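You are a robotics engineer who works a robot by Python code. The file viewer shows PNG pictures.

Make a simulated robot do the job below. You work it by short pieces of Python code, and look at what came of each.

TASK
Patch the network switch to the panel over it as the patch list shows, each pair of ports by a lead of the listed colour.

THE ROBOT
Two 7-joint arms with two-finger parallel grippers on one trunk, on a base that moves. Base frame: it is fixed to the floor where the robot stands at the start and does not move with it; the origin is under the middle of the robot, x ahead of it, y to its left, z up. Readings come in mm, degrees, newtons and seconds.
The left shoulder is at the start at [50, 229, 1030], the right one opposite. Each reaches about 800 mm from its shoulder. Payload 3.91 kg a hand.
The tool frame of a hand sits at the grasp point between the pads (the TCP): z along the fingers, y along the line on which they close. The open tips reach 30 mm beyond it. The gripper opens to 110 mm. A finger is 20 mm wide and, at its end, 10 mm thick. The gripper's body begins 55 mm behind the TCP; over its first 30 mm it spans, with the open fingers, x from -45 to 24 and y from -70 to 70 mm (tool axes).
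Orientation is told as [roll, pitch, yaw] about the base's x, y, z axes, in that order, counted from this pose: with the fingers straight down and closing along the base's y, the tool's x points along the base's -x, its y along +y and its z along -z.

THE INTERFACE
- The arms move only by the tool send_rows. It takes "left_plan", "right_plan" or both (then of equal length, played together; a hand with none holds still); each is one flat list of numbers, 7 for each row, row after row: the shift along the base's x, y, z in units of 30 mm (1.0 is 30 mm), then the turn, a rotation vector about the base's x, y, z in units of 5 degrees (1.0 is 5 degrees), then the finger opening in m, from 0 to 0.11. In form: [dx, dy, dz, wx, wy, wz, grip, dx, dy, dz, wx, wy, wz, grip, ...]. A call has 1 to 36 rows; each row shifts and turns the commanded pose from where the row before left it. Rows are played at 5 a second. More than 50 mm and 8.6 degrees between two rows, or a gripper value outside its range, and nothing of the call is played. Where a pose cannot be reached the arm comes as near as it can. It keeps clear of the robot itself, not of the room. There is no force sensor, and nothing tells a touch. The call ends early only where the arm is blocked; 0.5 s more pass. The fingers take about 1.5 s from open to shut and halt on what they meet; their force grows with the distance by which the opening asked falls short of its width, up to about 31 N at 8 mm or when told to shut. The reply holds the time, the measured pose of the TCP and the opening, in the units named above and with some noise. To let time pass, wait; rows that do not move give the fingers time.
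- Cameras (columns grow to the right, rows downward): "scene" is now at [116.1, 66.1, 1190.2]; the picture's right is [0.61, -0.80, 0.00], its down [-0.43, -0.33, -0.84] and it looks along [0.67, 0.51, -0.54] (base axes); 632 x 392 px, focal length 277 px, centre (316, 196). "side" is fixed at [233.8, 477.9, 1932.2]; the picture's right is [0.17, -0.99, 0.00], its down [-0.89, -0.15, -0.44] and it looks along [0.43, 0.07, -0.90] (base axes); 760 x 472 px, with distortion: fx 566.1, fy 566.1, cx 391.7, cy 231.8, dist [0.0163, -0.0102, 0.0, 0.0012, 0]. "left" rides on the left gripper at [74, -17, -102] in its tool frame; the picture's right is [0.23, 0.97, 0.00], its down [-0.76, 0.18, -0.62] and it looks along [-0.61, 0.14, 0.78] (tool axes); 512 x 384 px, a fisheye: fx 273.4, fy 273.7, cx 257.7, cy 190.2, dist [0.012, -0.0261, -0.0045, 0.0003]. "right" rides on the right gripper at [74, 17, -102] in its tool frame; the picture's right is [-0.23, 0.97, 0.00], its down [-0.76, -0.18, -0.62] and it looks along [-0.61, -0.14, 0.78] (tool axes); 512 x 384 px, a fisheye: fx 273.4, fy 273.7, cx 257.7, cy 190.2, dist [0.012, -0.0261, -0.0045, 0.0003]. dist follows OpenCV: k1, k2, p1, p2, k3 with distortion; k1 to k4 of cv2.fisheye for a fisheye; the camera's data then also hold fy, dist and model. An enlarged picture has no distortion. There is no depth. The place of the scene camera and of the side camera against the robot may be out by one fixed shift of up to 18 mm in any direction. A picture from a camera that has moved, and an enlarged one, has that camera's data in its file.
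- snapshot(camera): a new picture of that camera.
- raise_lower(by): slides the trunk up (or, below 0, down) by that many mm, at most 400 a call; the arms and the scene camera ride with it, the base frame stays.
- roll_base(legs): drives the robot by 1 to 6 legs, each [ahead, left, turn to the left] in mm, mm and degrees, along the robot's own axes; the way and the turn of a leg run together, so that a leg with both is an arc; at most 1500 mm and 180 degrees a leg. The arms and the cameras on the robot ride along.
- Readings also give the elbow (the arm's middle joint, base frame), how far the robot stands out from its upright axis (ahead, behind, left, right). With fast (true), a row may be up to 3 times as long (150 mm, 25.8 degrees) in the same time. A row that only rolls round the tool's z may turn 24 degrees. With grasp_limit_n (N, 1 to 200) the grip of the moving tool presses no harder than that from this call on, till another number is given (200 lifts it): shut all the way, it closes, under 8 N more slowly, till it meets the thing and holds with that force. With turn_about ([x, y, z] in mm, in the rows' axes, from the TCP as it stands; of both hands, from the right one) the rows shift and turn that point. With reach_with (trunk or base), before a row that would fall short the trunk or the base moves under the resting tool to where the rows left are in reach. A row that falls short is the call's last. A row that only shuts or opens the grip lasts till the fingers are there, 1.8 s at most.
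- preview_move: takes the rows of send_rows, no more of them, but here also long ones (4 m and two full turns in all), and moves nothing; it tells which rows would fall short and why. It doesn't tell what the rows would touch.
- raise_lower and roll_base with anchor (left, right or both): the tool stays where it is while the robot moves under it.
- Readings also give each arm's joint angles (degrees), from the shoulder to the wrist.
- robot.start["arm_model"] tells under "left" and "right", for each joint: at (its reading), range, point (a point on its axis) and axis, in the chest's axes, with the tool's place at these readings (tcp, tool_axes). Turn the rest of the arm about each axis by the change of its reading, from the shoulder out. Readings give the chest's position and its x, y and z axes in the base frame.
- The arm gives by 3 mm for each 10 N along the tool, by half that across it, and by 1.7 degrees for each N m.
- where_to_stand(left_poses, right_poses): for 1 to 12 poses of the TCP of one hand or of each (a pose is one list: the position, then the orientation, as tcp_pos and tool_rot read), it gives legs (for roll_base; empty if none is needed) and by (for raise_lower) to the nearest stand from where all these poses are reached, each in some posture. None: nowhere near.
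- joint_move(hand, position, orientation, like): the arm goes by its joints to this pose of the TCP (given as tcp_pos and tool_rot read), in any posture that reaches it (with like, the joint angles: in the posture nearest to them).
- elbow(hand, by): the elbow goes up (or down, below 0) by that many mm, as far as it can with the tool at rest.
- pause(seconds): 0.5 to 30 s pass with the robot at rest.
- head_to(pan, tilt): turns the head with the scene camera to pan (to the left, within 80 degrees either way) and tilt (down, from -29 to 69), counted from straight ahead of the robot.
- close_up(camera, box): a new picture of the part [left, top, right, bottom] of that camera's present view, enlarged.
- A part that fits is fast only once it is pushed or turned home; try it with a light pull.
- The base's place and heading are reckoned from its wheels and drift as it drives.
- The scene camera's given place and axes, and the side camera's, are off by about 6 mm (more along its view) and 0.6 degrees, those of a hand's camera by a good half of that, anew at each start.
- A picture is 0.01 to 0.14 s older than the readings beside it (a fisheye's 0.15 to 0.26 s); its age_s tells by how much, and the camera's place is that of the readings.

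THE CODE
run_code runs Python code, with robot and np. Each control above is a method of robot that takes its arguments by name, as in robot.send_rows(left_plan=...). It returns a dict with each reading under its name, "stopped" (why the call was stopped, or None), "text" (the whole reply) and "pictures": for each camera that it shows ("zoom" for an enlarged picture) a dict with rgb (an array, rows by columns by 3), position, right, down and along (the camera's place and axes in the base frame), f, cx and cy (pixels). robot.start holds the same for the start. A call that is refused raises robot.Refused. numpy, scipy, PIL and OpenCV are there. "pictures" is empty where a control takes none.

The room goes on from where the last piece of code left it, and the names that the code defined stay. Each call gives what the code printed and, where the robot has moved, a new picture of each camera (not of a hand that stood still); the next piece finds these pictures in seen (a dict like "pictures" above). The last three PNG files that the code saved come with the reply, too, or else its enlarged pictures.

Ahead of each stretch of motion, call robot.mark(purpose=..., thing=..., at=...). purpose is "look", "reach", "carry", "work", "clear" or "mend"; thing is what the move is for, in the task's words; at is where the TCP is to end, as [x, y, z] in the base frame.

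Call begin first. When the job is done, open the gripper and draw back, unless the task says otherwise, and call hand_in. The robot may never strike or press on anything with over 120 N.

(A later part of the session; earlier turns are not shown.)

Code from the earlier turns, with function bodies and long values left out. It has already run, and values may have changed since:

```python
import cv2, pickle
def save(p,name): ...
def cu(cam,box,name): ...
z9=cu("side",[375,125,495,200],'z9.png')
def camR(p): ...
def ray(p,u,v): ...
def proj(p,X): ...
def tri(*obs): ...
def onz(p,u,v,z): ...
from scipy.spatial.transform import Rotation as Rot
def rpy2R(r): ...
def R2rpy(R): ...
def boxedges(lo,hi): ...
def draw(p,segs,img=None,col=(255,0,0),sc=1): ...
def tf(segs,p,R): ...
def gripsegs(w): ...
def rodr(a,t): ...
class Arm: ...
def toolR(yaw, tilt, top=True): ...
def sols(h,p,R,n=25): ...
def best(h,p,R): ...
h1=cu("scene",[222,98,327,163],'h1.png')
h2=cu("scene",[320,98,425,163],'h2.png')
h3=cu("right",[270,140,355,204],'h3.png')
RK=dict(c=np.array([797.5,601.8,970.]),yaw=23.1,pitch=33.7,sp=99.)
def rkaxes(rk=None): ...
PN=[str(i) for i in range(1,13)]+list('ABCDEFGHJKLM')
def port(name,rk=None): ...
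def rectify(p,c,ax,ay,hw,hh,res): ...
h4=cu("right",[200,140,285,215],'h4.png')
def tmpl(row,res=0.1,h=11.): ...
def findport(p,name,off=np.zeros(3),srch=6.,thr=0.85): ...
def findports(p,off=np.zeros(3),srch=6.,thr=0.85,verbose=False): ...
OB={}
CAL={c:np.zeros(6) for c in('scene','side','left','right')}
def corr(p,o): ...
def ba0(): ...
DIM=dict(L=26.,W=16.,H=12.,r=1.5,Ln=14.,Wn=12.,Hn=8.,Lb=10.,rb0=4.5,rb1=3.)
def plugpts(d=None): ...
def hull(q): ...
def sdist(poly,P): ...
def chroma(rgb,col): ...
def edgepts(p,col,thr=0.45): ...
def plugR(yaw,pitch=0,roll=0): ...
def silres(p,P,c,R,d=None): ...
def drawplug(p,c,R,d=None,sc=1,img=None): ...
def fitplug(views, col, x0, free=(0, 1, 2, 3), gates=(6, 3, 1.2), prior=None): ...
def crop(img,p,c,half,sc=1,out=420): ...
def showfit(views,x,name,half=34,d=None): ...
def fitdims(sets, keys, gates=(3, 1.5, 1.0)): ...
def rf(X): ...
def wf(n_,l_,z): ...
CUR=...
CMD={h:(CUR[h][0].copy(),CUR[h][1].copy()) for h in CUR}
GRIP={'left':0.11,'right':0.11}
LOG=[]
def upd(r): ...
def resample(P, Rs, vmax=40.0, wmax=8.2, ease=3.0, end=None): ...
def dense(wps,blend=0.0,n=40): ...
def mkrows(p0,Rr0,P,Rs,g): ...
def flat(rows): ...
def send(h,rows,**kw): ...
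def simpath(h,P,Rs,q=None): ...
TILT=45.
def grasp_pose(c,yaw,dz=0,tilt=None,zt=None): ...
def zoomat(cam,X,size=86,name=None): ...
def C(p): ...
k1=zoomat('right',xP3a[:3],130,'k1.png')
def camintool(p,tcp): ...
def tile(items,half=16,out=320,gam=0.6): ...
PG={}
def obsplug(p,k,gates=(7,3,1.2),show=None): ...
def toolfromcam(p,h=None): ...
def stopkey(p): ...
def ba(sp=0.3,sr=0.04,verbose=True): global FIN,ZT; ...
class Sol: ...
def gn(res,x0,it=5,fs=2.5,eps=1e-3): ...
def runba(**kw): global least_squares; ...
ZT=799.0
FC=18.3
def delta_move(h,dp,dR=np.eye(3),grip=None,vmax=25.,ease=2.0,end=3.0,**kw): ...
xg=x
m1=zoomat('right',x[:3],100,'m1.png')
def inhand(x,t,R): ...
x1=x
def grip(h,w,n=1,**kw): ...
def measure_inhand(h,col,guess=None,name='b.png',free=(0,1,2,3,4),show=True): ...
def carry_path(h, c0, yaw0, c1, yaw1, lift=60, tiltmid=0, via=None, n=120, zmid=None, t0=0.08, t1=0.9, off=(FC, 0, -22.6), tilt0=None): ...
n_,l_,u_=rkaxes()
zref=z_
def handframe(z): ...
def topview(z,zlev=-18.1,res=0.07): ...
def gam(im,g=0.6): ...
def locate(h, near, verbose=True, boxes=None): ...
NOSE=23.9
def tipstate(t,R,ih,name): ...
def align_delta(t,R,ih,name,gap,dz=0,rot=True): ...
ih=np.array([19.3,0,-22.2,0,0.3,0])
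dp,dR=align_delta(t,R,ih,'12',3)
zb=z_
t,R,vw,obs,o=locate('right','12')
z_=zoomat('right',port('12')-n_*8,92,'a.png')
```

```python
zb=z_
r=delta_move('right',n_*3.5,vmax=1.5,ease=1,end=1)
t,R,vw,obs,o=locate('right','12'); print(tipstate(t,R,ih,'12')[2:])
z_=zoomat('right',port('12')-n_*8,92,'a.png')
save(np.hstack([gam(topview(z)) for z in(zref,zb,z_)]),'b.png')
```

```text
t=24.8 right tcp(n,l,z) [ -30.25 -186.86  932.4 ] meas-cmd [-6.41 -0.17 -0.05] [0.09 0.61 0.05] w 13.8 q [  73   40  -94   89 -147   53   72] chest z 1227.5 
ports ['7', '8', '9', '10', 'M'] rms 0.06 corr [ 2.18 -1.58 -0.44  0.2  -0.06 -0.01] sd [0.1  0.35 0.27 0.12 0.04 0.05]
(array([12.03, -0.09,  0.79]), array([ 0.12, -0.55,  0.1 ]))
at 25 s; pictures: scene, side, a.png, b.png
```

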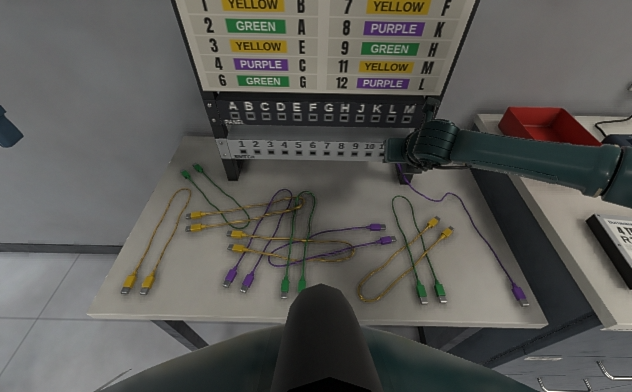

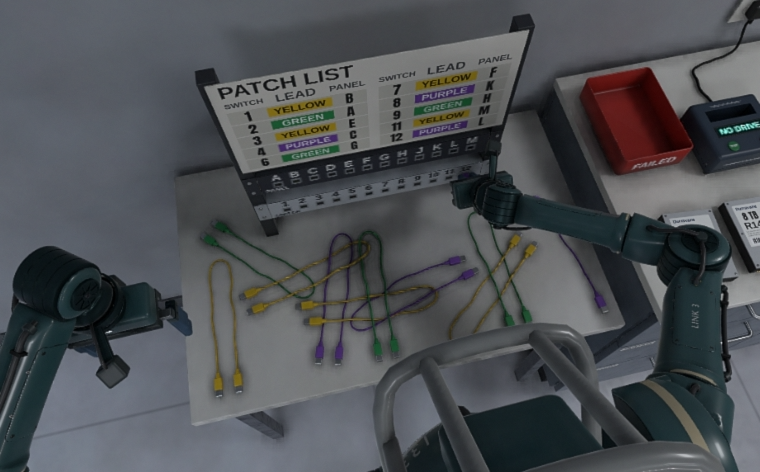

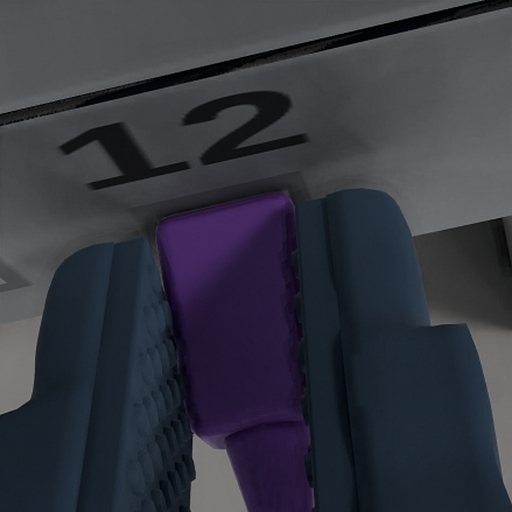

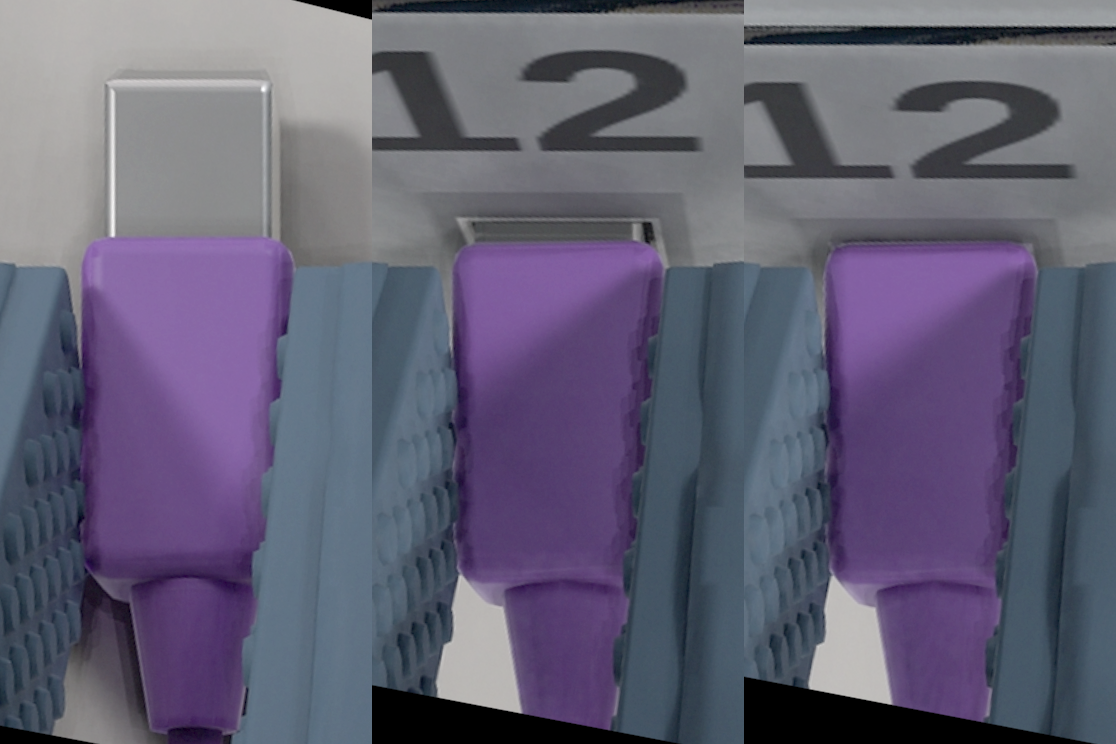

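```python
zb=z_
r=delta_move('right',-n_*9.0,vmax=4,ease=1,end=1)
t,R,vw,obs,o=locate('right','12'); print(tipstate(t,R,ih,'12')[2:])
z_=zoomat('right',port('12')-n_*8,92)
save(np.hstack([gam(topview(z)) for z in(zb,z_)]),'b.png')
s2=zoomat('scene',PG['P3b'][:3],105,'a.png')
x,rms,n=fitplug([C(s2)],'P',[*PG['P3b'][:2],ZT+6,*PG['P3b'][3:]],free=(0,1,3)); print(x,rms,PG['P3b'])
```

```text
t=25.8 right tcp(n,l,z) [ -30.61 -186.93  931.9 ] meas-cmd [ 2.23 -0.24 -0.55] [ 0.33 -0.16  0.08] w 13.8 q [  72   40  -94   90 -148   54   74] chest z 1226.6 
ports ['7', '8', '9', '10'] rms 0.04 corr [ 1.49 -2.25 -0.16 -0.01 -0.15 -0.01] sd [0.21 0.42 0.58 0.15 0.13 0.05]
(array([12.31,  0.11,  0.35]), array([0.23, 0.02, 0.21]))
[ 686.06  116.08  805.   -154.28    0.      0.  ] 0.217540148936149 [ 687.14  115.88  804.85 -160.22    0.      0.  ]
at 26 s; pictures: scene, side, b.png, a.png
```

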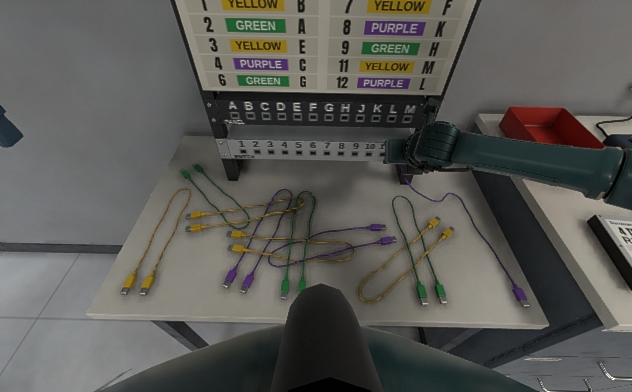

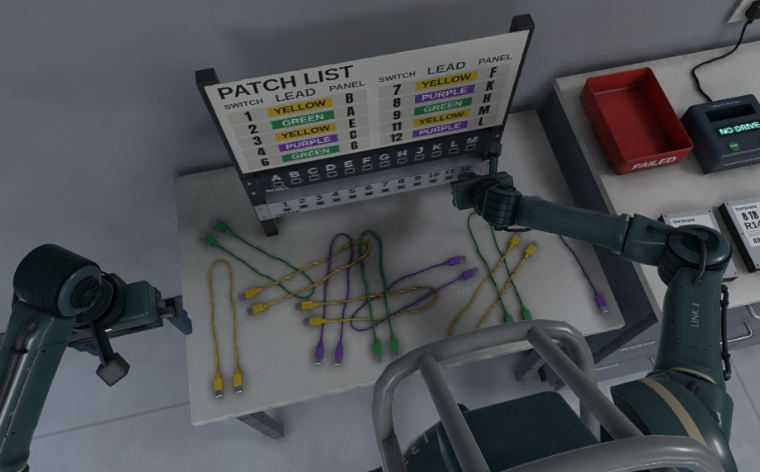

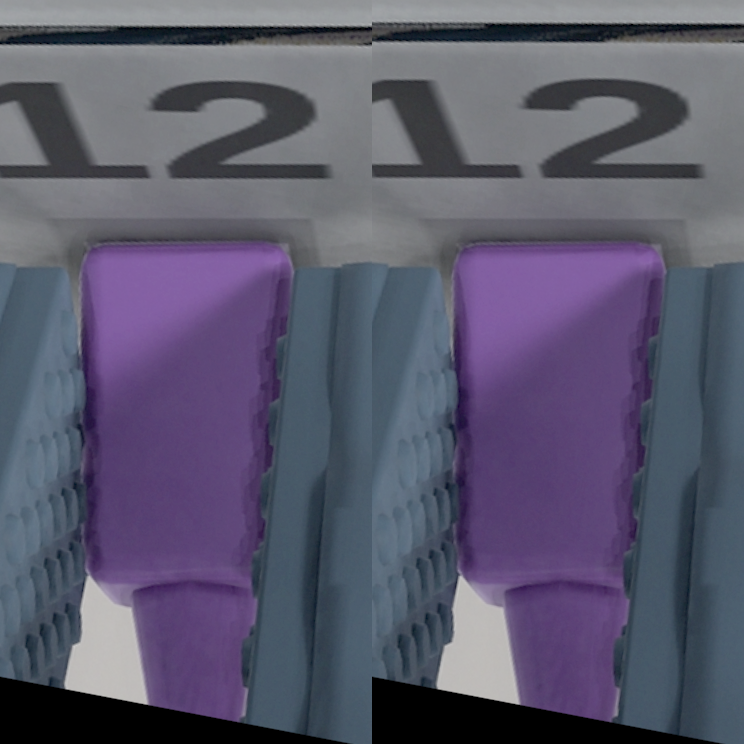

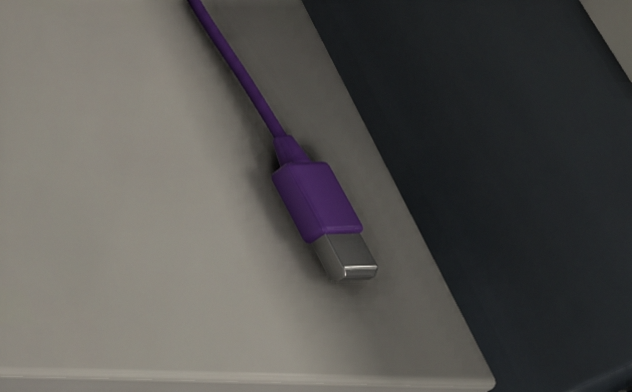

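```python
def pnp(p,ob,cam):
    X=np.array([port(k) for k in ob]);Q=np.array(list(ob.values()))
    s=gn(lambda y:np.r_[(proj(corr(corr(p,y),CAL[cam]),X)-Q).ravel()/0.2,y[:3]/2,y[3:]/0.1],np.zeros(6)); return corr(corr(p,s.x),CAL[cam])
LT={}; LOFF=20.5; LRES=0.15
for p,ob in((h1,OB['h1']),(h2,OB['h2'])):
    pp=pnp(p,ob,'scene')
    for k in ob: LT[k]=rectify(pp,port(k)+u_*LOFF,-l_,-u_,13.5,10.5,LRES).astype(np.float32).mean(2)
save(np.vstack([np.hstack([LT[k] for k in PN[i:i+6]]) for i in range(0,24,6)]).astype(np.uint8),'a.png')
LDN=0.0
def feat(k): return port(k[1:])+u_*LOFF+n_*LDN if k[0]=='#' else port(k)
def findlabel(p,name,srch=6.,thr=0.9):
    c=feat('#'+name); H,W=p['rgb'].shape[:2]
    if (c-p['position'])@p['along']<15: return None
    qq=proj(p,[c+a*13*l_+b*10*u_ for a in(-1,1) for b in(-1,1)])
    if qq.min()<0 or qq[:,0].max()>W-1 or qq[:,1].max()>H-1: return None
    srch=round(srch/LRES)*LRES
    im=rectify(p,c,-l_,-u_,13.5+srch,10.5+srch,LRES).astype(np.float32).mean(2)
    M=cv2.matchTemplate(cv2.GaussianBlur(im,(0,0),1.5),LT[name],cv2.TM_CCOEFF_NORMED); _,mx,_,(x,y)=cv2.minMaxLoc(M)
    if mx<thr or x in(0,M.shape[1]-1) or y in(0,M.shape[0]-1): return None
    sx=x+0.5*(M[y,x-1]-M[y,x+1])/(M[y,x-1]-2*M[y,x]+M[y,x+1]); sy=y+0.5*(M[y-1,x]-M[y+1,x])/(M[y-1,x]-2*M[y,x]+M[y+1,x])
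    dx=(sx-(M.shape[1]-1)/2)*LRES; dy=(sy-(M.shape[0]-1)/2)*LRES
    return proj(p,c-l_*dx-u_*dy)[0],mx,(round(float(dx),2),round(float(dy),2))
for p,ob,cam in((h3,OB['h3'],'right'),(h4,OB['h4'],'right'),(z9,OB['z9'],'side')):
    pp=pnp(p,ob,cam); print([(k,round(r_[1],2),r_[2]) for k in ob for r_ in[findlabel(pp,k,3)] if r_])
for z in vw:
    pp=corr(corr(z,o),CAL['right']); print([(k,round(r_[1],2),r_[2]) for k in PN for r_ in[findlabel(pp,k,4,0.8)] if r_],[(k,round(r_[1],2),np.array(r_[2])) for k in PN for r_ in[findport(pp,k,srch=4,thr=0.8)] if r_])
save(np.hstack([vw[0]['rgb'],vw[-1]['rgb']]),'b.png')
```

```text
[('1', 0.99, (-0.04, -0.08)), ('2', 0.99, (0.01, -0.09)), ('3', 0.99, (-0.03, -0.12)), ('4', 0.99, (-0.06, -0.13)), ('A', 1.0, (-0.04, -0.12)), ('B', 1.0, (-0.03, -0.14)), ('C', 1.0, (-0.02, -0.12)), ('D', 1.0, (-0.05, -0.15))]
[('4', 0.99, (0.04, -0.12)), ('5', 0.99, (-0.06, -0.16)), ('6', 0.99, (-0.07, -0.13)), ('7', 0.99, (-0.11, -0.02)), ('8', 0.99, (-0.08, -0.15)), ('E', 0.99, (-0.03, -0.12)), ('F', 1.0, (-0.04, -0.09)), ('G', 1.0, (-0.06, -0.12)), ('H', 1.0, (-0.07, -0.13))]
[('7', 0.99, (-0.06, -0.2)), ('8', 0.99, (-0.04, -0.22)), ('9', 0.99, (-0.02, -0.23)), ('10', 0.99, (-0.02, -0.2)), ('11', 0.99, (-0.04, -0.24)), ('12', 0.99, (-0.05, -0.22)), ('G', 0.99, (-0.04, -0.2)), ('H', 1.0, (-0.03, -0.21)), ('J', 1.0, (-0.01, -0.21)), ('K', 1.0, (-0.03, -0.19)), ('L', 1.0, (-0.04, -0.23)), ('M', 1.0, (-0.02, -0.2))]
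[('8', 0.99, (0.57, -0.27)), ('9', 0.99, (0.5, -0.22)), ('10', 0.99, (0.41, -0.15))] [('7', 0.93, array([0.08, 0.  ], dtype=float32)), ('8', 0.95, array([-0.07, -0.02], dtype=float32)), ('9', 0.96, array([-0.06,  0.03], dtype=float32)), ('10', 0.96, array([-0.03,  0.11], dtype=float32))]
[('11', 0.95, (0.33, -0.06)), ('12', 0.97, (0.27, 0.03))] [('10', 0.9, array([0.01, 0.22], dtype=float32))]
[('12', 0.97, (0.24, -0.02))] []
[('9', 0.99, (0.55, -0.32)), ('10', 0.99, (0.44, -0.24)), ('11', 0.95, (0.32, -0.22)), ('12', 0.96, (0.23, -0.15))] [('8', 0.9, array([ 0.26, -0.17], dtype=float32)), ('9', 0.89, array([ 0.06, -0.29], dtype=float32)), ('10', 0.9, array([ 0.08, -0.12], dtype=float32)), ('M', 0.89, array([0.17, 0.6 ], dtype=float32))]
at 26 s; pictures: a.png, b.png
```

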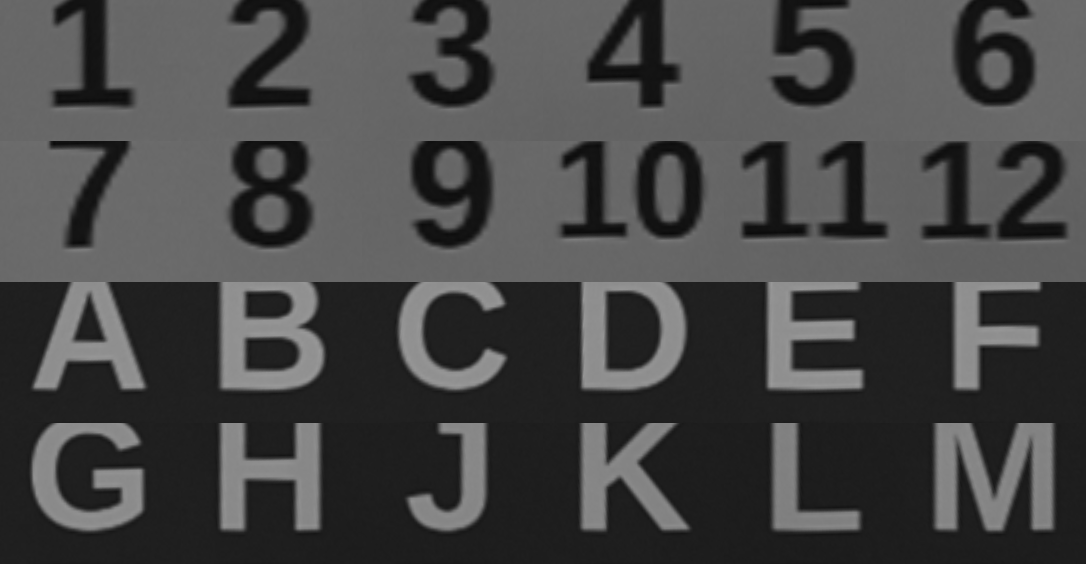

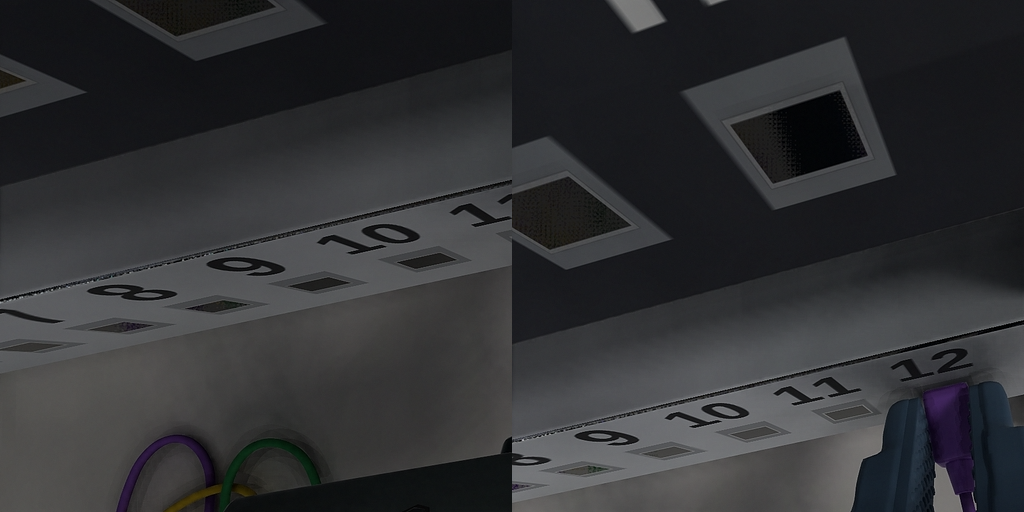

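```python
LDN=0.18; LOFF=22.3
for p,ob in((h1,OB['h1']),(h2,OB['h2'])):
    pp=pnp(p,ob,'scene')
    for k in ob: LT[k]=rectify(pp,feat('#'+k),-l_,-u_,13.5,10.5,LRES).astype(np.float32).mean(2)
FILLED={'12'}
def locate(h,near,verbose=True):
    k=PN.index(near); row=k//12; col=k%12; views=[]
    for cc in sorted({min(11,max(0,col+d)) for d in(-3,0,3)}):
        views.append(zoomat(h,port(PN[row*12+cc])+u_*12,160))
    if row==0:
        for cc in sorted({min(11,max(0,col+d)) for d in(-1,1)}): views.append(zoomat(h,port(PN[12+cc]),200))
    else: views.append(zoomat(h,port(PN[col])+u_*15,160))
    o=np.zeros(6)
    for it,sr in enumerate((7,2)):
        obs=[]
        for z in views:
            p=corr(corr(z,o),CAL[h]); ob={}
            for nm in PN:
                if abs(PN.index(nm)%12-col)>5: continue
                r_=findlabel(p,nm,sr,0.93)
                if r_: ob['#'+nm]=r_[0]
                if nm not in FILLED:
                    r_=findport(p,nm,srch=sr,thr=0.93)
                    if r_: ob[nm]=r_[0]
            obs.append(ob)
        def res(y):
            r=[]
            for z,ob in zip(views,obs):
                if not ob: continue
                p=corr(corr(z,y),CAL[h]); X=np.array([feat(k) for k in ob])
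                r.append(((proj(p,X)-np.array(list(ob.values())))*(np.abs((X-p['position'])@p['along'])/p['f'])[:,None]).ravel()/0.06)
            return np.r_[np.concatenate(r),y[:3]/2.5,y[3:]/0.15]
        s=gn(res,o,it=4,fs=1.5); o=s.x
    Cv=np.linalg.inv(s.jac.T@s.jac)
    def tipf(y):
        t,R=toolfromcam(corr(views[0],y),h); return rf(t+R@toolR(0,TILT).T@np.array([43,0,-22.5]))
    J=np.array([(tipf(o+e*1e-3)-tipf(o))/1e-3 for e in np.eye(6)]).T
    t,R=toolfromcam(corr(views[0],o),h)
    if verbose: print('  marks',' '.join(sorted({k for ob in obs for k in ob})),'rms %.2f'%(np.sqrt(np.mean(s.fun[:-6]**2))*0.06),'corr',o,'tip sd',np.sqrt(np.diag(J@Cv@J.T)))
    return t,R,views,obs,o
t,R,vw,obs,o=locate('right','12'); print(tipstate(t,R,ih,'12')[2:])
from scipy.interpolate import BSpline
OFF=np.array([FC,0,-22.6])
def gstate(h):
    t,R=CMD[h]; B=R@toolR(0,TILT).T; return t+B@OFF,np.degrees(np.arctan2(B[1,0],B[0,0]))
def relyaw(h,y):
    a=(y-RK['yaw']+180)%360-180
    if h=='right' and a<-130: a+=360
    if h=='left' and a>130: a-=360
    return a
def spline_path(h,ctrl,yaw1,tiltmid=None,t0=0.08,t1=0.9,n=140,R1=None):
    # ctrl: control points of the grasp point after the present one; yaw1 relative to the rack
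    c0,y0=gstate(h); y0=relyaw(h,y0); ctrl=np.array([c0]+list(ctrl),float); m=len(ctrl); k=min(3,m-1)
    kn=np.r_[[0]*k,np.linspace(0,1,m-k+1),[1]*k]; t=np.linspace(0,1,n); Cc=BSpline(kn,ctrl,k)(t)
    s=np.clip((t-t0)/(t1-t0),0,1); 
    if tiltmid is None: tiltmid=-20*min(1,abs(yaw1-y0)/120)
    e0=Rot.from_matrix(CMD[h][1]@toolR(RK['yaw']+y0,TILT).T).as_rotvec()
    e1=np.zeros(3) if R1 is None else Rot.from_matrix(R1@toolR(RK['yaw']+yaw1,TILT).T).as_rotvec()
    P=[];Rs=[]
    for c,ss in zip(Cc,s):
        R=Rot.from_rotvec(e0*(1-ss)+e1*ss).as_matrix()@toolR(RK['yaw']+y0+(yaw1-y0)*ss,TILT+tiltmid*np.sin(np.pi*ss)**2); P.append(c-R@toolR(0,TILT).T@OFF); Rs.append(R)
    return np.array(P),Rs
def check(h,P,Rs,g,show=False):
    rows=mkrows(*CMD[h],P,Rs,g); q,e,m,st_=simpath(h,P,Rs); pv=robot.preview_move(**{h+'_plan':flat(rows[:36])})['text'] if len(rows)<=36 else 'long'
    print('  rows',len(rows),'end q',q.round().astype(int),'err %.1f margin %.0f step %.0f'%(e,m,st_),pv)
    if show: print(np.array([rf(p+R@toolR(0,TILT).T@OFF) for p,R in zip(P,Rs)]).round().astype(int).tolist())
    return rows,('every row' in pv and e<1)
def findplug(k,cams_=('scene',),gates=(7,3,1.2),name=None):
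    zs=[zoomat(c,PG[k][:3],{'scene':105,'side':126}.get(c,100)) for c in cams_]; g=PG[k].copy(); g[2]=ZT+6
    x,rms,n=fitplug([C(z) for z in zs],k[0],g,free=(0,1,3),gates=gates); print(' ',k,'n,l',rf(x[:3])[:2],'yaw %.1f'%((x[3]-RK['yaw']+180)%360-180),'moved',x[:2]-PG[k][:2],'rms %.2f'%rms,n)
    if name: showfit([C(z) for z in zs],x,name,half=45)
    return x
OPEN=0.027; PRE=32.
def leave_and_reach(h,k,go=True,via=None,yaw=None,tiltmid=None,back=45,up=45,**kw):
    c0,y0=gstate(h); x=PG[k]; goal=np.r_[x[:2],ZT+6.6+PRE]; yaw=relyaw(h,x[3]) if yaw is None else yaw
    a=c0-n_*back+u_*up; b=goal+u_*70; m=(a+b)/2+u_*20 if via is None else np.array(via,float)
    P,Rs=resample(*spline_path(h,[a,m,b,goal],yaw,tiltmid,**{'t0':0.12,'t1':0.92,**kw}))
    rows,ok=check(h,P,Rs,OPEN,show=not go)
    if ok and go:
        robot.mark(purpose="clear",thing="plugged lead",at=[float(v) for v in P[4]])
        if GRIP[h]<0.02: grip(h,OPEN)
        robot.mark(purpose="reach",thing={'P':'purple','G':'green','Y':'yellow'}[k[0]]+" lead",at=[float(v) for v in P[-1]-u_*PRE])
        send(h,rows)
    return ok
PG['P3b']=x
PG['G3a']=findplug('G3a')
leave_and_reach('right','G3a',go=False)
```

```text
marks #10 #11 #12 #7 #8 #9 #M 10 7 8 9 rms 0.05 corr [ 1.12 -2.43 -0.56 -0.1  -0.01 -0.01] tip sd [0.04 0.05 0.08]
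(array([12.2 ,  0.05,  0.66]), array([ 0.22, -0.09,  0.08]))
  G3a n,l [-299.   -208.78] yaw -177.8 moved [ 0.26 -0.15] rms 0.27 [180]
  rows 28 end q [  69   35 -101   77  -72   98 -140] err 0.0 margin 14 step 16 every row is in reach
[[-19, -187, 914], [-35, -187, 926], [-54, -188, 937], [-66, -188, 941], [-77, -189, 944], [-88, -190, 946], [-100, -191, 948], [-111, -192, 948], [-123, -193, 948], [-135, -194, 948], [-147, -195, 946], [-159, -196, 945], [-172, -197, 943], [-185, -198, 940], [-197, -199, 937], [-210, -201, 934], [-222, -202, 930], [-233, -203, 926], [-244, -204, 922], [-254, -205, 916], [-263, -205, 910], [-272, -206, 903], [-279, -207, 895], [-286, -208, 886], [-291, -208, 876], [-296, -208, 864], [-299, -209, 844], [-299, -209, 838]]
at 26 s; pictures: scene, side, 178_zoom.png, 180_zoom.png, 182_zoom.png
```

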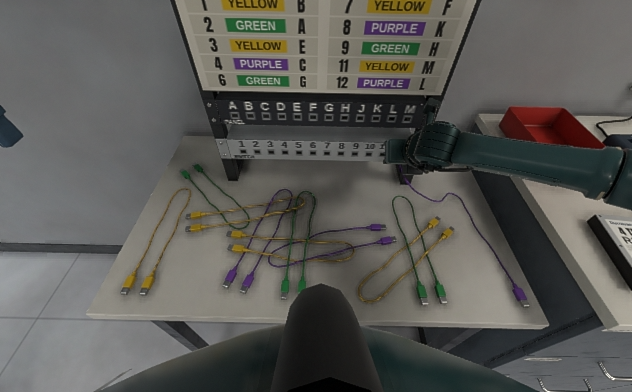

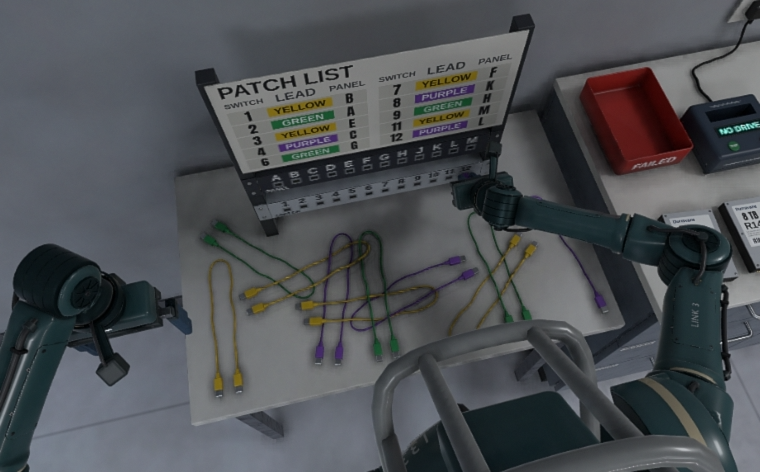

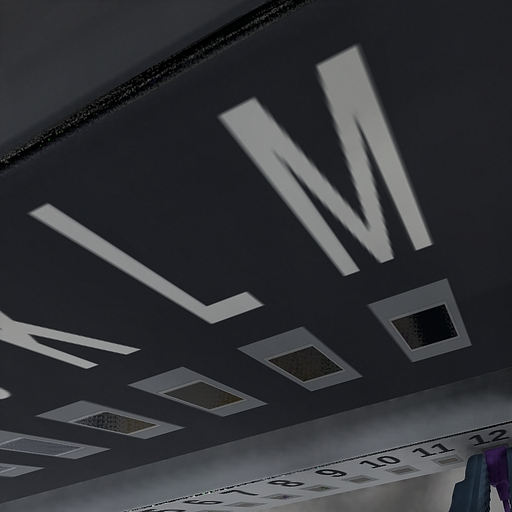

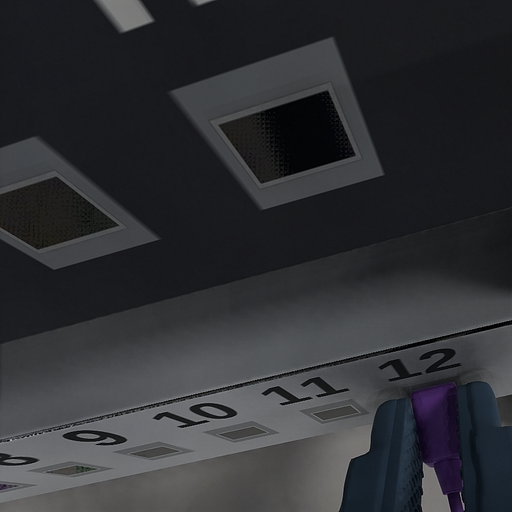

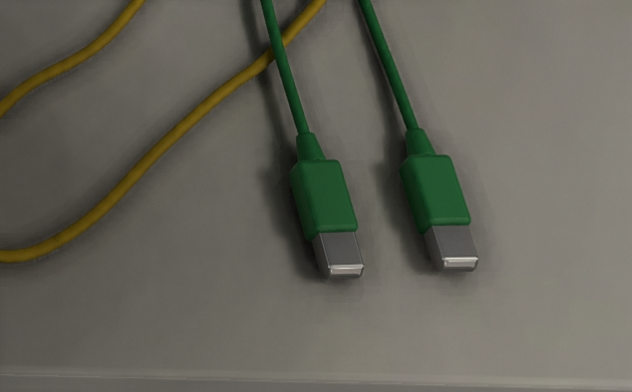

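```python
leave_and_reach('right','G3a')
def seeplug(h,k,name=None,size=100,free=(0,1,2,3),gates=(6,2.5,1,0.5)):
    z=zoomat(h,PG[k][:3]+plugR(PG[k][3])[:,0]*2,size); t,R=toolfromcam(z); g=PG[k].copy(); g[2]=ZT+6
    x,rms,n=fitplug([C(z)],k[0],g,free=(0,1,3),gates=gates[:2])
    x,rms,n=fitplug([C(z)],k[0],x,free=free,gates=gates[2:])
    ih=inhand(x,t,R); print('  see',k,'z %.2f'%x[2],'tool z cam/meas/cmd %.1f %.1f %.1f'%(t[2],CUR[h][0][2],CMD[h][0][2]),'in hand',ih,'rms %.2f'%rms,n)
    if name: showfit([C(z)],x,name,half=26)
    return x,ih,t,R,z
x,ih,t,R,z=seeplug('right','G3a','a.png')
s2=zoomat('scene',port('12')-n_*30,105,'b.png')
```

```text
rows 28 end q [  69   35 -101   77  -72   98 -140] err 0.0 margin 14 step 16 every row is in reach
t=26.4 right tcp(n,l,z) [ -33.5  -185.83  930.4 ] meas-cmd [-0.66  0.86 -2.05] [ 0.03 -0.18 -0.1 ] w 27.0 q [  72   40  -94   90 -148   54   73] chest z 1226.6 
t=32.5 right tcp(n,l,z) [-280.3  -208.45  858.  ] meas-cmd [ 0.41 -0.38 -2.2 ] [ 0.04 -0.09 -0.11] w 27.0 q [  72   34 -106   75  -70   96 -142] chest z 1230.9 
  see G3a z 807.44 tool z cam/meas/cmd 859.6 858.0 860.2 in hand [ 18.55  -1.93 -52.09   1.21   0.15   0.05] rms 0.15 [217]
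at 32 s; pictures: scene, right, side, a.png, b.png
```

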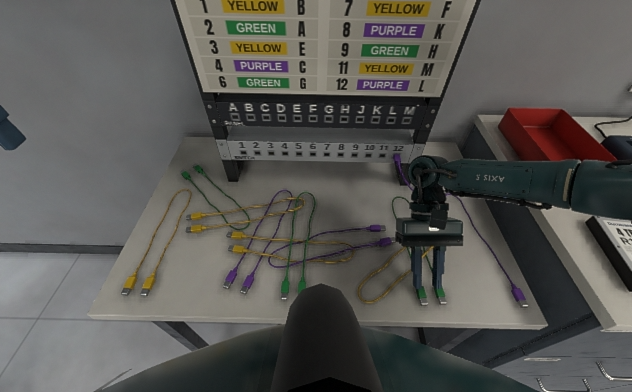

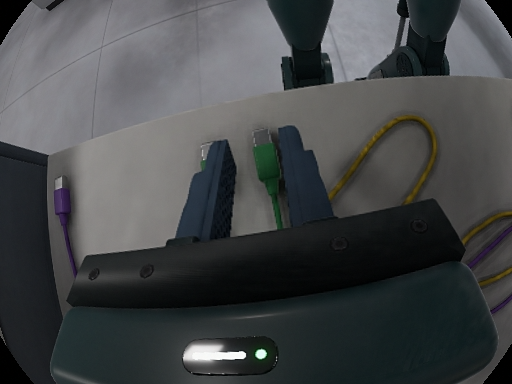

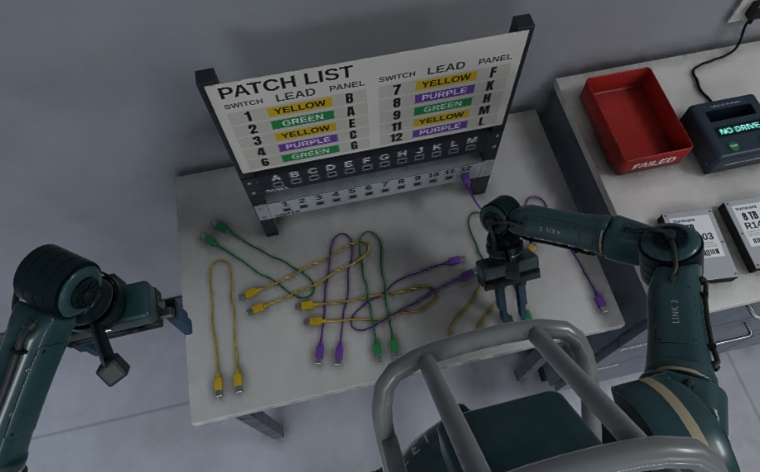

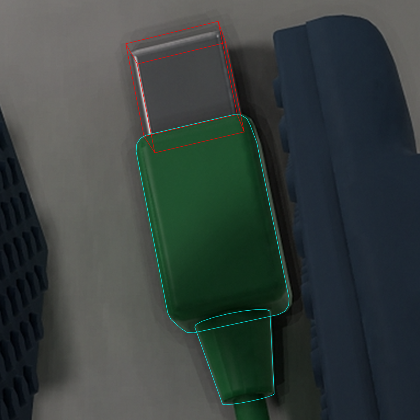

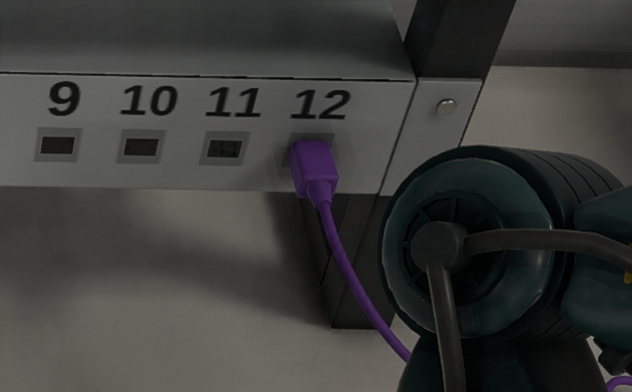

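```python
from scipy.ndimage import map_coordinates
def linchroma(rgb,col):
    f=rgb.astype(np.float32);R,G,B=f[...,0],f[...,1],f[...,2]
    return {'P':(R+B)/2-G,'G':G-(R+B)/2,'Y':(R+G)/2-B}[col]
def refine(p,col,x,free=(0,1,2,3),d=None,mask=None,it=2,dims=()):
    d=dict(d or DIM); x=np.array(x,float); free=list(free); L=cv2.GaussianBlur(linchroma(p['rgb'],col),(0,0),0.6); H,W=L.shape
    for k in range(it):
        Rp=plugR(*x[3:]); body,nose,boot=[hull(proj(p,x[:3]+y@Rp.T)) for y in plugpts(d)]
        ppm=p['f']/abs((x[:3]-p['position'])@p['along']); cen=body.mean(0); pts=[]
        e=np.roll(body,-1,0)-body; ln=np.linalg.norm(e,axis=1); cs=np.r_[0,np.cumsum(ln)]; w=max(0.7*ppm,3.0); s=np.linspace(-w,w,29)
        for a in np.linspace(0,cs[-1],220,endpoint=False):
            i=np.searchsorted(cs,a,'right')-1; q=body[i]+e[i]*(a-cs[i])/ln[i]; nn=np.array([e[i,1],-e[i,0]])/ln[i]
            if nn@(q-cen)<0: nn=-nn
            if sdist(boot,q[None])[0]<1.0*ppm or not(w<q[0]<W-w-1 and w<q[1]<H-w-1): continue
            if mask is not None and mask(q): continue
            v=map_coordinates(L,[q[1]+s*nn[1],q[0]+s*nn[0]],order=1); vi,vo=v[:4].mean(),v[-4:].mean()
            if vi-vo<7 or vo>0.45*vi or vo<-5: continue
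            g=-(np.gradient(v)); g=np.maximum(g-0.3*g.max(),0); pts.append(q+nn*(g@s/g.sum()))
        pts=np.array(pts); nf=len(free)
        def res(y):
            z=x.copy();z[free]=y[:nf]; dd=dict(d); dd.update(zip(dims,y[nf:])); return silres(p,pts,z[:3],plugR(*z[3:]),dd)/0.06
        so=gn(res,np.r_[x[free],[d[k] for k in dims]],it=4,fs=1.5,eps=0.02); x[free]=so.x[:nf]; d.update(zip(dims,so.x[nf:]))
    return (x,float(np.sqrt(np.mean(so.fun**2))*0.06),len(pts))+((d,) if dims else ())
tt,RR=toolfromcam(m1); xx=np.r_[o+0 if False else x1[:3],x1[3:]]
oo,dv=ray(C(m1),*proj(C(m1),x1[:3])[0]); xx[:3]=oo+dv*154.8
xr,rms,n,d=refine(C(m1),'P',xx,free=(0,1,3),dims=('L','W','r')); print(xr,rms,n,d,inhand(xr,tt,RR))
for pp,col,g in[(m1,'P',x1),(k1,'P',xg),(z,'G',x)]:
    xr,rms,n=refine(C(pp),col,g,d=d); print(col,inhand(xr,*toolfromcam(pp)),rms,n)
m2=zoomat('scene',PG['G3a'][:3]+u_*15,105,'a.png')
dnew=d
```

```text
[ 672.63  153.02  806.09 -160.68    0.      0.  ] 0.051656224405665536 187 {'L': np.float64(23.755017390413194), 'W': np.float64(14.69069900070822), 'H': 12.048, 'r': np.float64(1.730484885793748), 'Ln': 12.0, 'Wn': 11.7, 'Hn': 8.2, 'Lb': 10.04, 'rb0': 4.7188, 'rb1': 3.2128} [ 18.95  -1.65 -22.32  -0.57  -0.14   0.1 ]
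P [ 18.95  -1.65 -22.31  -0.58  -0.14   0.1 ] 0.05072505954171985 187
P [ 18.44   6.24 -79.43  -0.18   0.13   0.07] 0.05527796128877083 187
G [ 18.58  -2.03 -52.15   1.12   0.15   0.05] 0.04925901761600001 188
at 32 s; pictures: a.png
```

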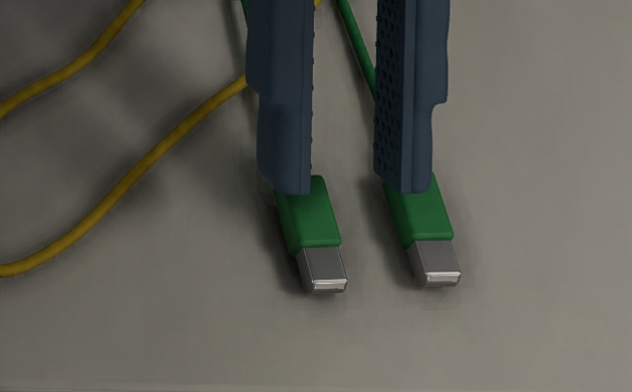

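```python
DIM2=dict(dnew)
def seeplug(h,k,name=None,size=100,gates=(6,2.5,1),free=(0,1,2,3)):
    z=zoomat(h,PG[k][:3]+plugR(PG[k][3])[:,0]*2,size); t,R=toolfromcam(z); g=PG[k].copy()
    x,rms,n=fitplug([C(z)],k[0],g,free=(0,1,3),gates=gates[:2]); x,rms,n=fitplug([C(z)],k[0],x,free=(0,1,2,3),gates=gates[2:])
    x,rms,n=refine(C(z),k[0],x,d=DIM2,free=free)
    ih=inhand(x,t,R); print('  see',k,'z %.2f'%x[2],'tool z cam/meas/cmd %.1f %.1f %.1f'%(t[2],CUR[h][0][2],CMD[h][0][2]),'in hand',ih,'rms %.2f'%rms,n)
    if name: showfit([C(z)],x,name,half=26,d=DIM2)
    return x,ih,t,R,z,rms,n
WANT=np.array([18.4,0,-22.7]); HELD={}
def descend(h,k,close=True):
    x,ih,t,R,z,rms,n=seeplug(h,k)
    if rms>0.12 or n<110 or abs(x[2]-(ZT+6))>5: print('  doubtful fit'); showfit([C(z)],x,'a.png',half=30,d=DIM2); return False
    Rg=toolR(x[3],TILT); pg=x[:3]-Rg@toolR(0,TILT).T@WANT; PG[k]=np.r_[x[:2],ZT+6,x[3:]]
    p0,Ra=CMD[h]; dp=pg-t; R1=Rg@R.T@Ra
    P,Rs=resample(*dense([(p0,Ra),(p0+dp*[1,1,0.55],R1),(p0+dp,R1)],blend=0.4),vmax=15,ease=1.5,end=3)
    send(h,mkrows(p0,Ra,P,Rs,GRIP[h]))
    x,ih,t,R,z,rms,n=seeplug(h,k); HELD[h]=dict(k=k,ih0=ih,z0=z,x=x)
    good=rms<0.12 and abs(ih[0]-WANT[0])<1.5 and abs(ih[1])<3 and -24.2<ih[2]<-21 and abs(ih[3])<4
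    if not(good and close): print('  not closing'); showfit([C(z)],x,'a.png',half=26,d=DIM2); return False
    return closeon(h)
def handzoom(h):
    b={'right':[208,96,300,188],'left':[215,96,307,188]}[h]
    z=robot.close_up(camera=h,box=b)['pictures']['zoom']; z['cam']=h; return z
def edges(z,col):
    # front and rear edge of the body's top and its centre line, in the hand's level frame (mm)
    res=0.07; im=topview(z,-17.6,res); L=cv2.GaussianBlur(linchroma(im,col),(0,0),1); c0=186
    v=L[:,c0-45:c0+45].mean(1); g=np.gradient(v); i=120+np.argmax(g[120:340]); w=np.maximum(g[i-6:i+7]-0.3*g[i],0); fr=i-6+w@np.arange(13)/w.sum()
    u=L[int(fr)+22:int(fr)+45].mean(0); g=np.gradient(u); out=[]
    for sg,a,b in((1,40,130),(-1,240,330)):
        j=a+np.argmax(sg*g[a:b]); w=np.maximum(sg*g[j-5:j+6]-0.3*sg*g[j],0); out.append(j-5+w@np.arange(11)/w.sum())
    return np.array([22+26-fr*res,13-np.mean(out)*res,(out[1]-out[0])*res])
def closeon(h):
    r=grip(h,0.0); H_=HELD[h]; H_['z1']=handzoom(h); col=H_['k'][0]; H_['e1']=edges(H_['z1'],col)
    try: e0=edges(H_['z0'],col)
    except Exception: e0=None
    H_['e0']=e0; print('  edges open',e0,'closed',H_['e1'])
    save(np.hstack([gam(topview(H_[z])) for z in('z0','z1')]),'a.png')
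    return 12.5<r[h+'_grip_width']<15
print('ref',edges(m1,'P'),edges(zref,'P'),edges(z_,'P'))
ok=descend('right','G3a'); print(ok)
```

```text
ref [30.78 -1.89 14.83] [31.26 -0.17 14.75] [30.75 -0.12 14.73]
  see G3a z 807.44 tool z cam/meas/cmd 859.6 858.0 860.2 in hand [ 18.56  -2.04 -52.1    1.08   0.15   0.05] rms 0.05 188
t=33.7 right tcp(n,l,z) [-280.42 -205.37  831.2 ] meas-cmd [0.41 0.28 0.45] [ 0.27 -0.26  0.14] w 27.0 q [  68   31 -106   71  -71   94 -145] chest z 1230.9 
  see G3a z 805.55 tool z cam/meas/cmd 830.2 831.2 830.8 in hand [ 17.99   1.05 -24.59  -0.48   0.09   0.14] rms 0.05 188
  not closing
False
at 34 s; pictures: scene, right, side, a.png
```

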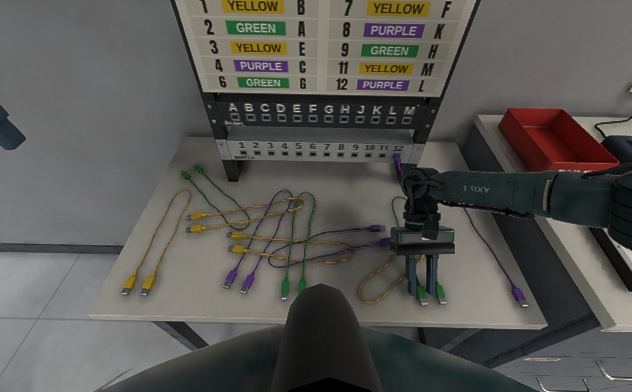

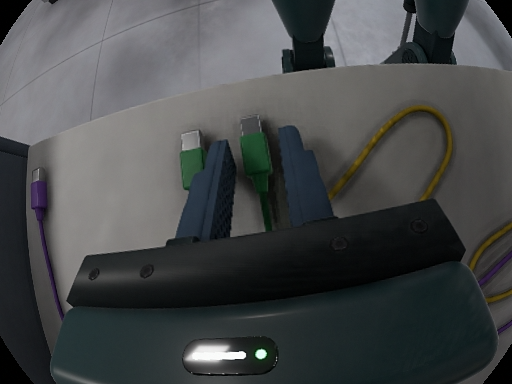

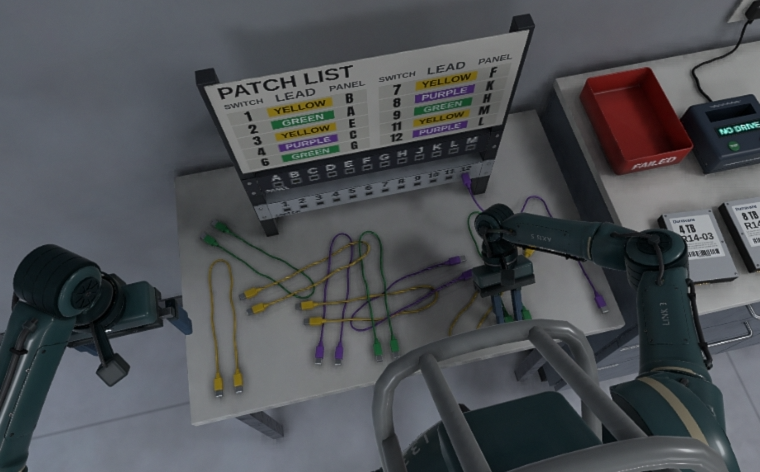

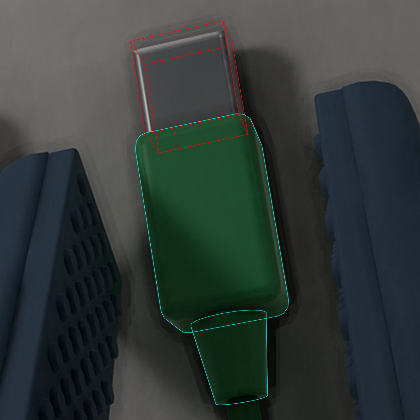

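```python
def settle(h,k):
    H_=HELD[h]; ih=H_['ih0']; B=CMD[h][1]@toolR(0,TILT).T
    send(h,np.array([[*(B@(ih[:3]-WANT)*[0.8,0.8,1]/30),0,0,0,GRIP[h]]]))
    x,ih,t,R,z,rms,n=seeplug(h,k); HELD[h]=dict(k=k,ih0=ih,z0=z,x=x)
    good=rms<0.12 and abs(ih[0]-WANT[0])<1.5 and abs(ih[1])<3 and -24.2<ih[2]<-21 and abs(ih[3])<4
    return closeon(h) if good else False
print(settle('right','G3a'))
GAP=16.
def carry(h,pn,go=True,via=None,lift=60,tiltmid=None,run=40,**kw):
    c0,y0=gstate(h); ih=HELD[h]['ih0']; goal=port(pn)-n_*(GAP+NOSE+ih[0]-FC)+u_*(OFF[2]-ih[2]+1.2)
    a=c0+u_*lift; b=goal-n_*run+u_*5; m=(a+b)/2; m[2]=max(a[2],b[2]+10)
    mids=[m] if via is None else [np.array(v,float) for v in np.atleast_2d(via)]
    P,Rs=resample(*spline_path(h,[a,*mids,b,goal],0,tiltmid,**kw),end=4.5)
    rows,ok=check(h,P,Rs,0.0,show=not go)
    if ok and go:
        col={'P':'purple','G':'green','Y':'yellow'}[HELD[h]['k'][0]]; HELD[h]['port']=pn; HELD[h]['what']='%s lead, %s port %s'%(col,'switch' if pn.isdigit() else 'panel',pn)
        robot.mark(purpose="carry",thing=HELD[h]['what'],at=[float(v) for v in P[-1]+n_*(GAP+12)])
        r=send(h,rows); look_at_port(h)
    return ok
def look_at_port(h,name='a.png'):
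    H_=HELD[h]; H_['z2']=handzoom(h); e=edges(H_['z2'],H_['k'][0]); H_['e2']=e
    ih=H_['ih0'].copy(); ih[0]+=e[0]-H_['e0'][0]; ih[1]=0; ih[3]=0; ih[5]=0; ih[2]+=H_.get('du',0); H_['ih']=ih
    t,R,vw,obs,o=locate(h,H_['port']); H_['t']=t;H_['R']=R
    print('  edges',e,'ih',ih,'tip',*tipstate(t,R,ih,H_['port'])[2:],'true-cmd',rf(t)-rf(CMD[h][0]))
    save(np.hstack([gam(topview(H_[z])) for z in('z0','z1','z2')]),name)
carry('right','9',go=False)
```

```text
t=34.3 right tcp(n,l,z) [-279.8  -206.49  829.2 ] meas-cmd [ 0.66 -0.02  0.34] [ 0.27 -0.26  0.14] w 27.0 q [  68   31 -106   70  -71   94 -145] chest z 1230.9 
  see G3a z 806.88 tool z cam/meas/cmd 828.8 829.2 828.9 in hand [ 18.71  -0.02 -21.92  -0.31   0.02   0.11] rms 0.05 188
t=35.1 right tcp(n,l,z) [-279.84 -206.59  829.2 ] meas-cmd [ 0.62 -0.12  0.34] [ 0.27 -0.26  0.14] w 13.9 q [  68   31 -106   70  -72   94 -145] chest z 1230.9 
  edges open [30.65 -0.15 14.78] closed [30.67 -0.2  14.6 ]
True
  rows 29 end q [  69   28  -91   91 -154   66   81] err 0.0 margin 6 step 13 every row is in reach
[[-299, -207, 813], [-295, -206, 831], [-292, -204, 841], [-287, -201, 851], [-280, -197, 859], [-273, -193, 867], [-266, -189, 874], [-257, -184, 880], [-248, -179, 886], [-238, -174, 891], [-228, -168, 895], [-217, -162, 899], [-206, -156, 903], [-195, -149, 906], [-183, -143, 909], [-172, -136, 911], [-160, -130, 912], [-149, -124, 913], [-139, -118, 914], [-128, -113, 914], [-117, -108, 915], [-107, -103, 914], [-97, -99, 914], [-87, -95, 914], [-77, -91, 913], [-69, -89, 912], [-57, -87, 911], [-45, -85, 910], [-40, -85, 909]]
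at 35 s; pictures: scene, right, side, a.png
```

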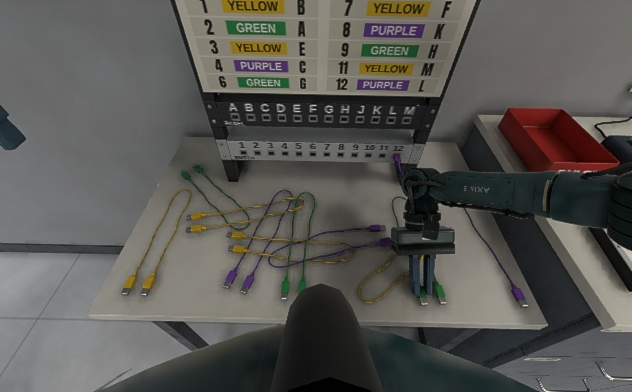

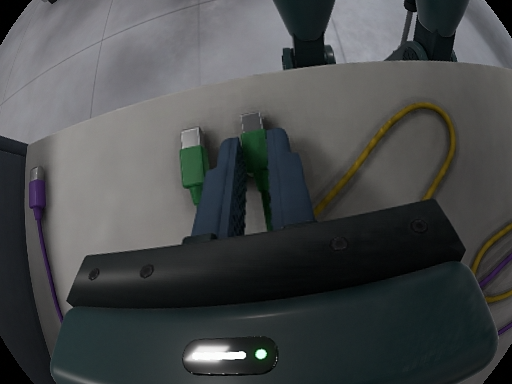

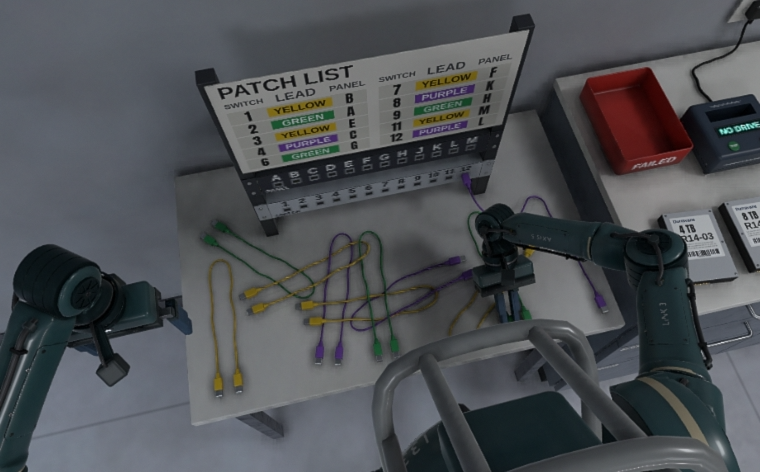

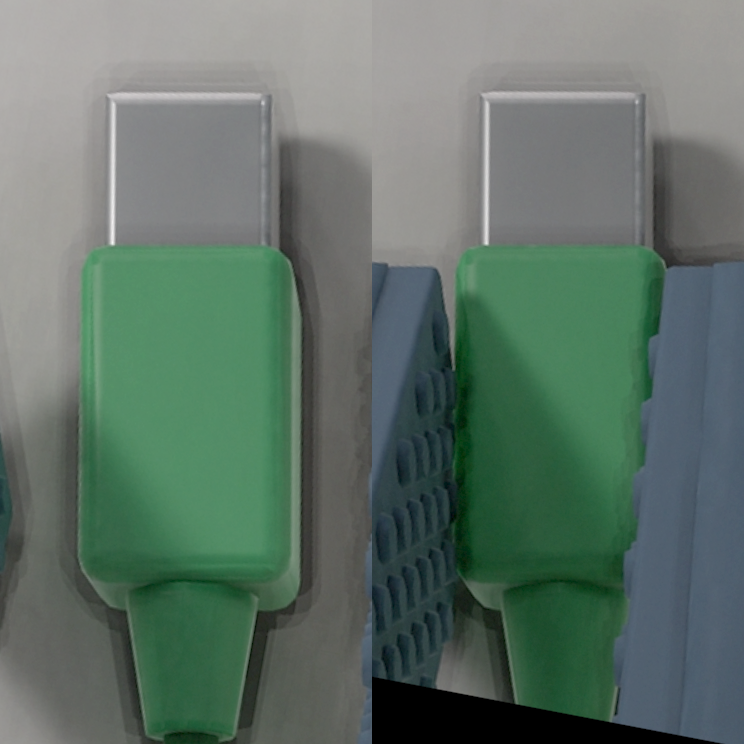

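```python
HELD['right']['du']=-0.4
carry('right','9')
```

```text
rows 29 end q [  69   28  -91   91 -154   66   81] err 0.0 margin 6 step 13 every row is in reach
t=41.3 right tcp(n,l,z) [-58.05 -84.7  931.  ] meas-cmd [ 0.56  0.3  -0.74] [-0.07 -0.03 -0.09] w 13.9 q [  69   27  -92   91 -154   66   81] chest z 1229.7 
  marks #10 #11 #12 #4 #5 #6 #7 #8 #9 10 11 4 5 6 7 8 9 rms 0.07 corr [ 1.34 -0.04 -0.05  0.06 -0.    0.07] tip sd [0.03 0.02 0.04]
  edges [30.32 -0.1  14.62] ih [ 18.38   0.   -22.32   0.     0.02   0.  ] tip [-18.15  -0.48   0.4 ] [-0.04 -0.03 -0.03] true-cmd [-1.8  -0.45 -0.38]
at 41 s; pictures: scene, right, side, a.png
```

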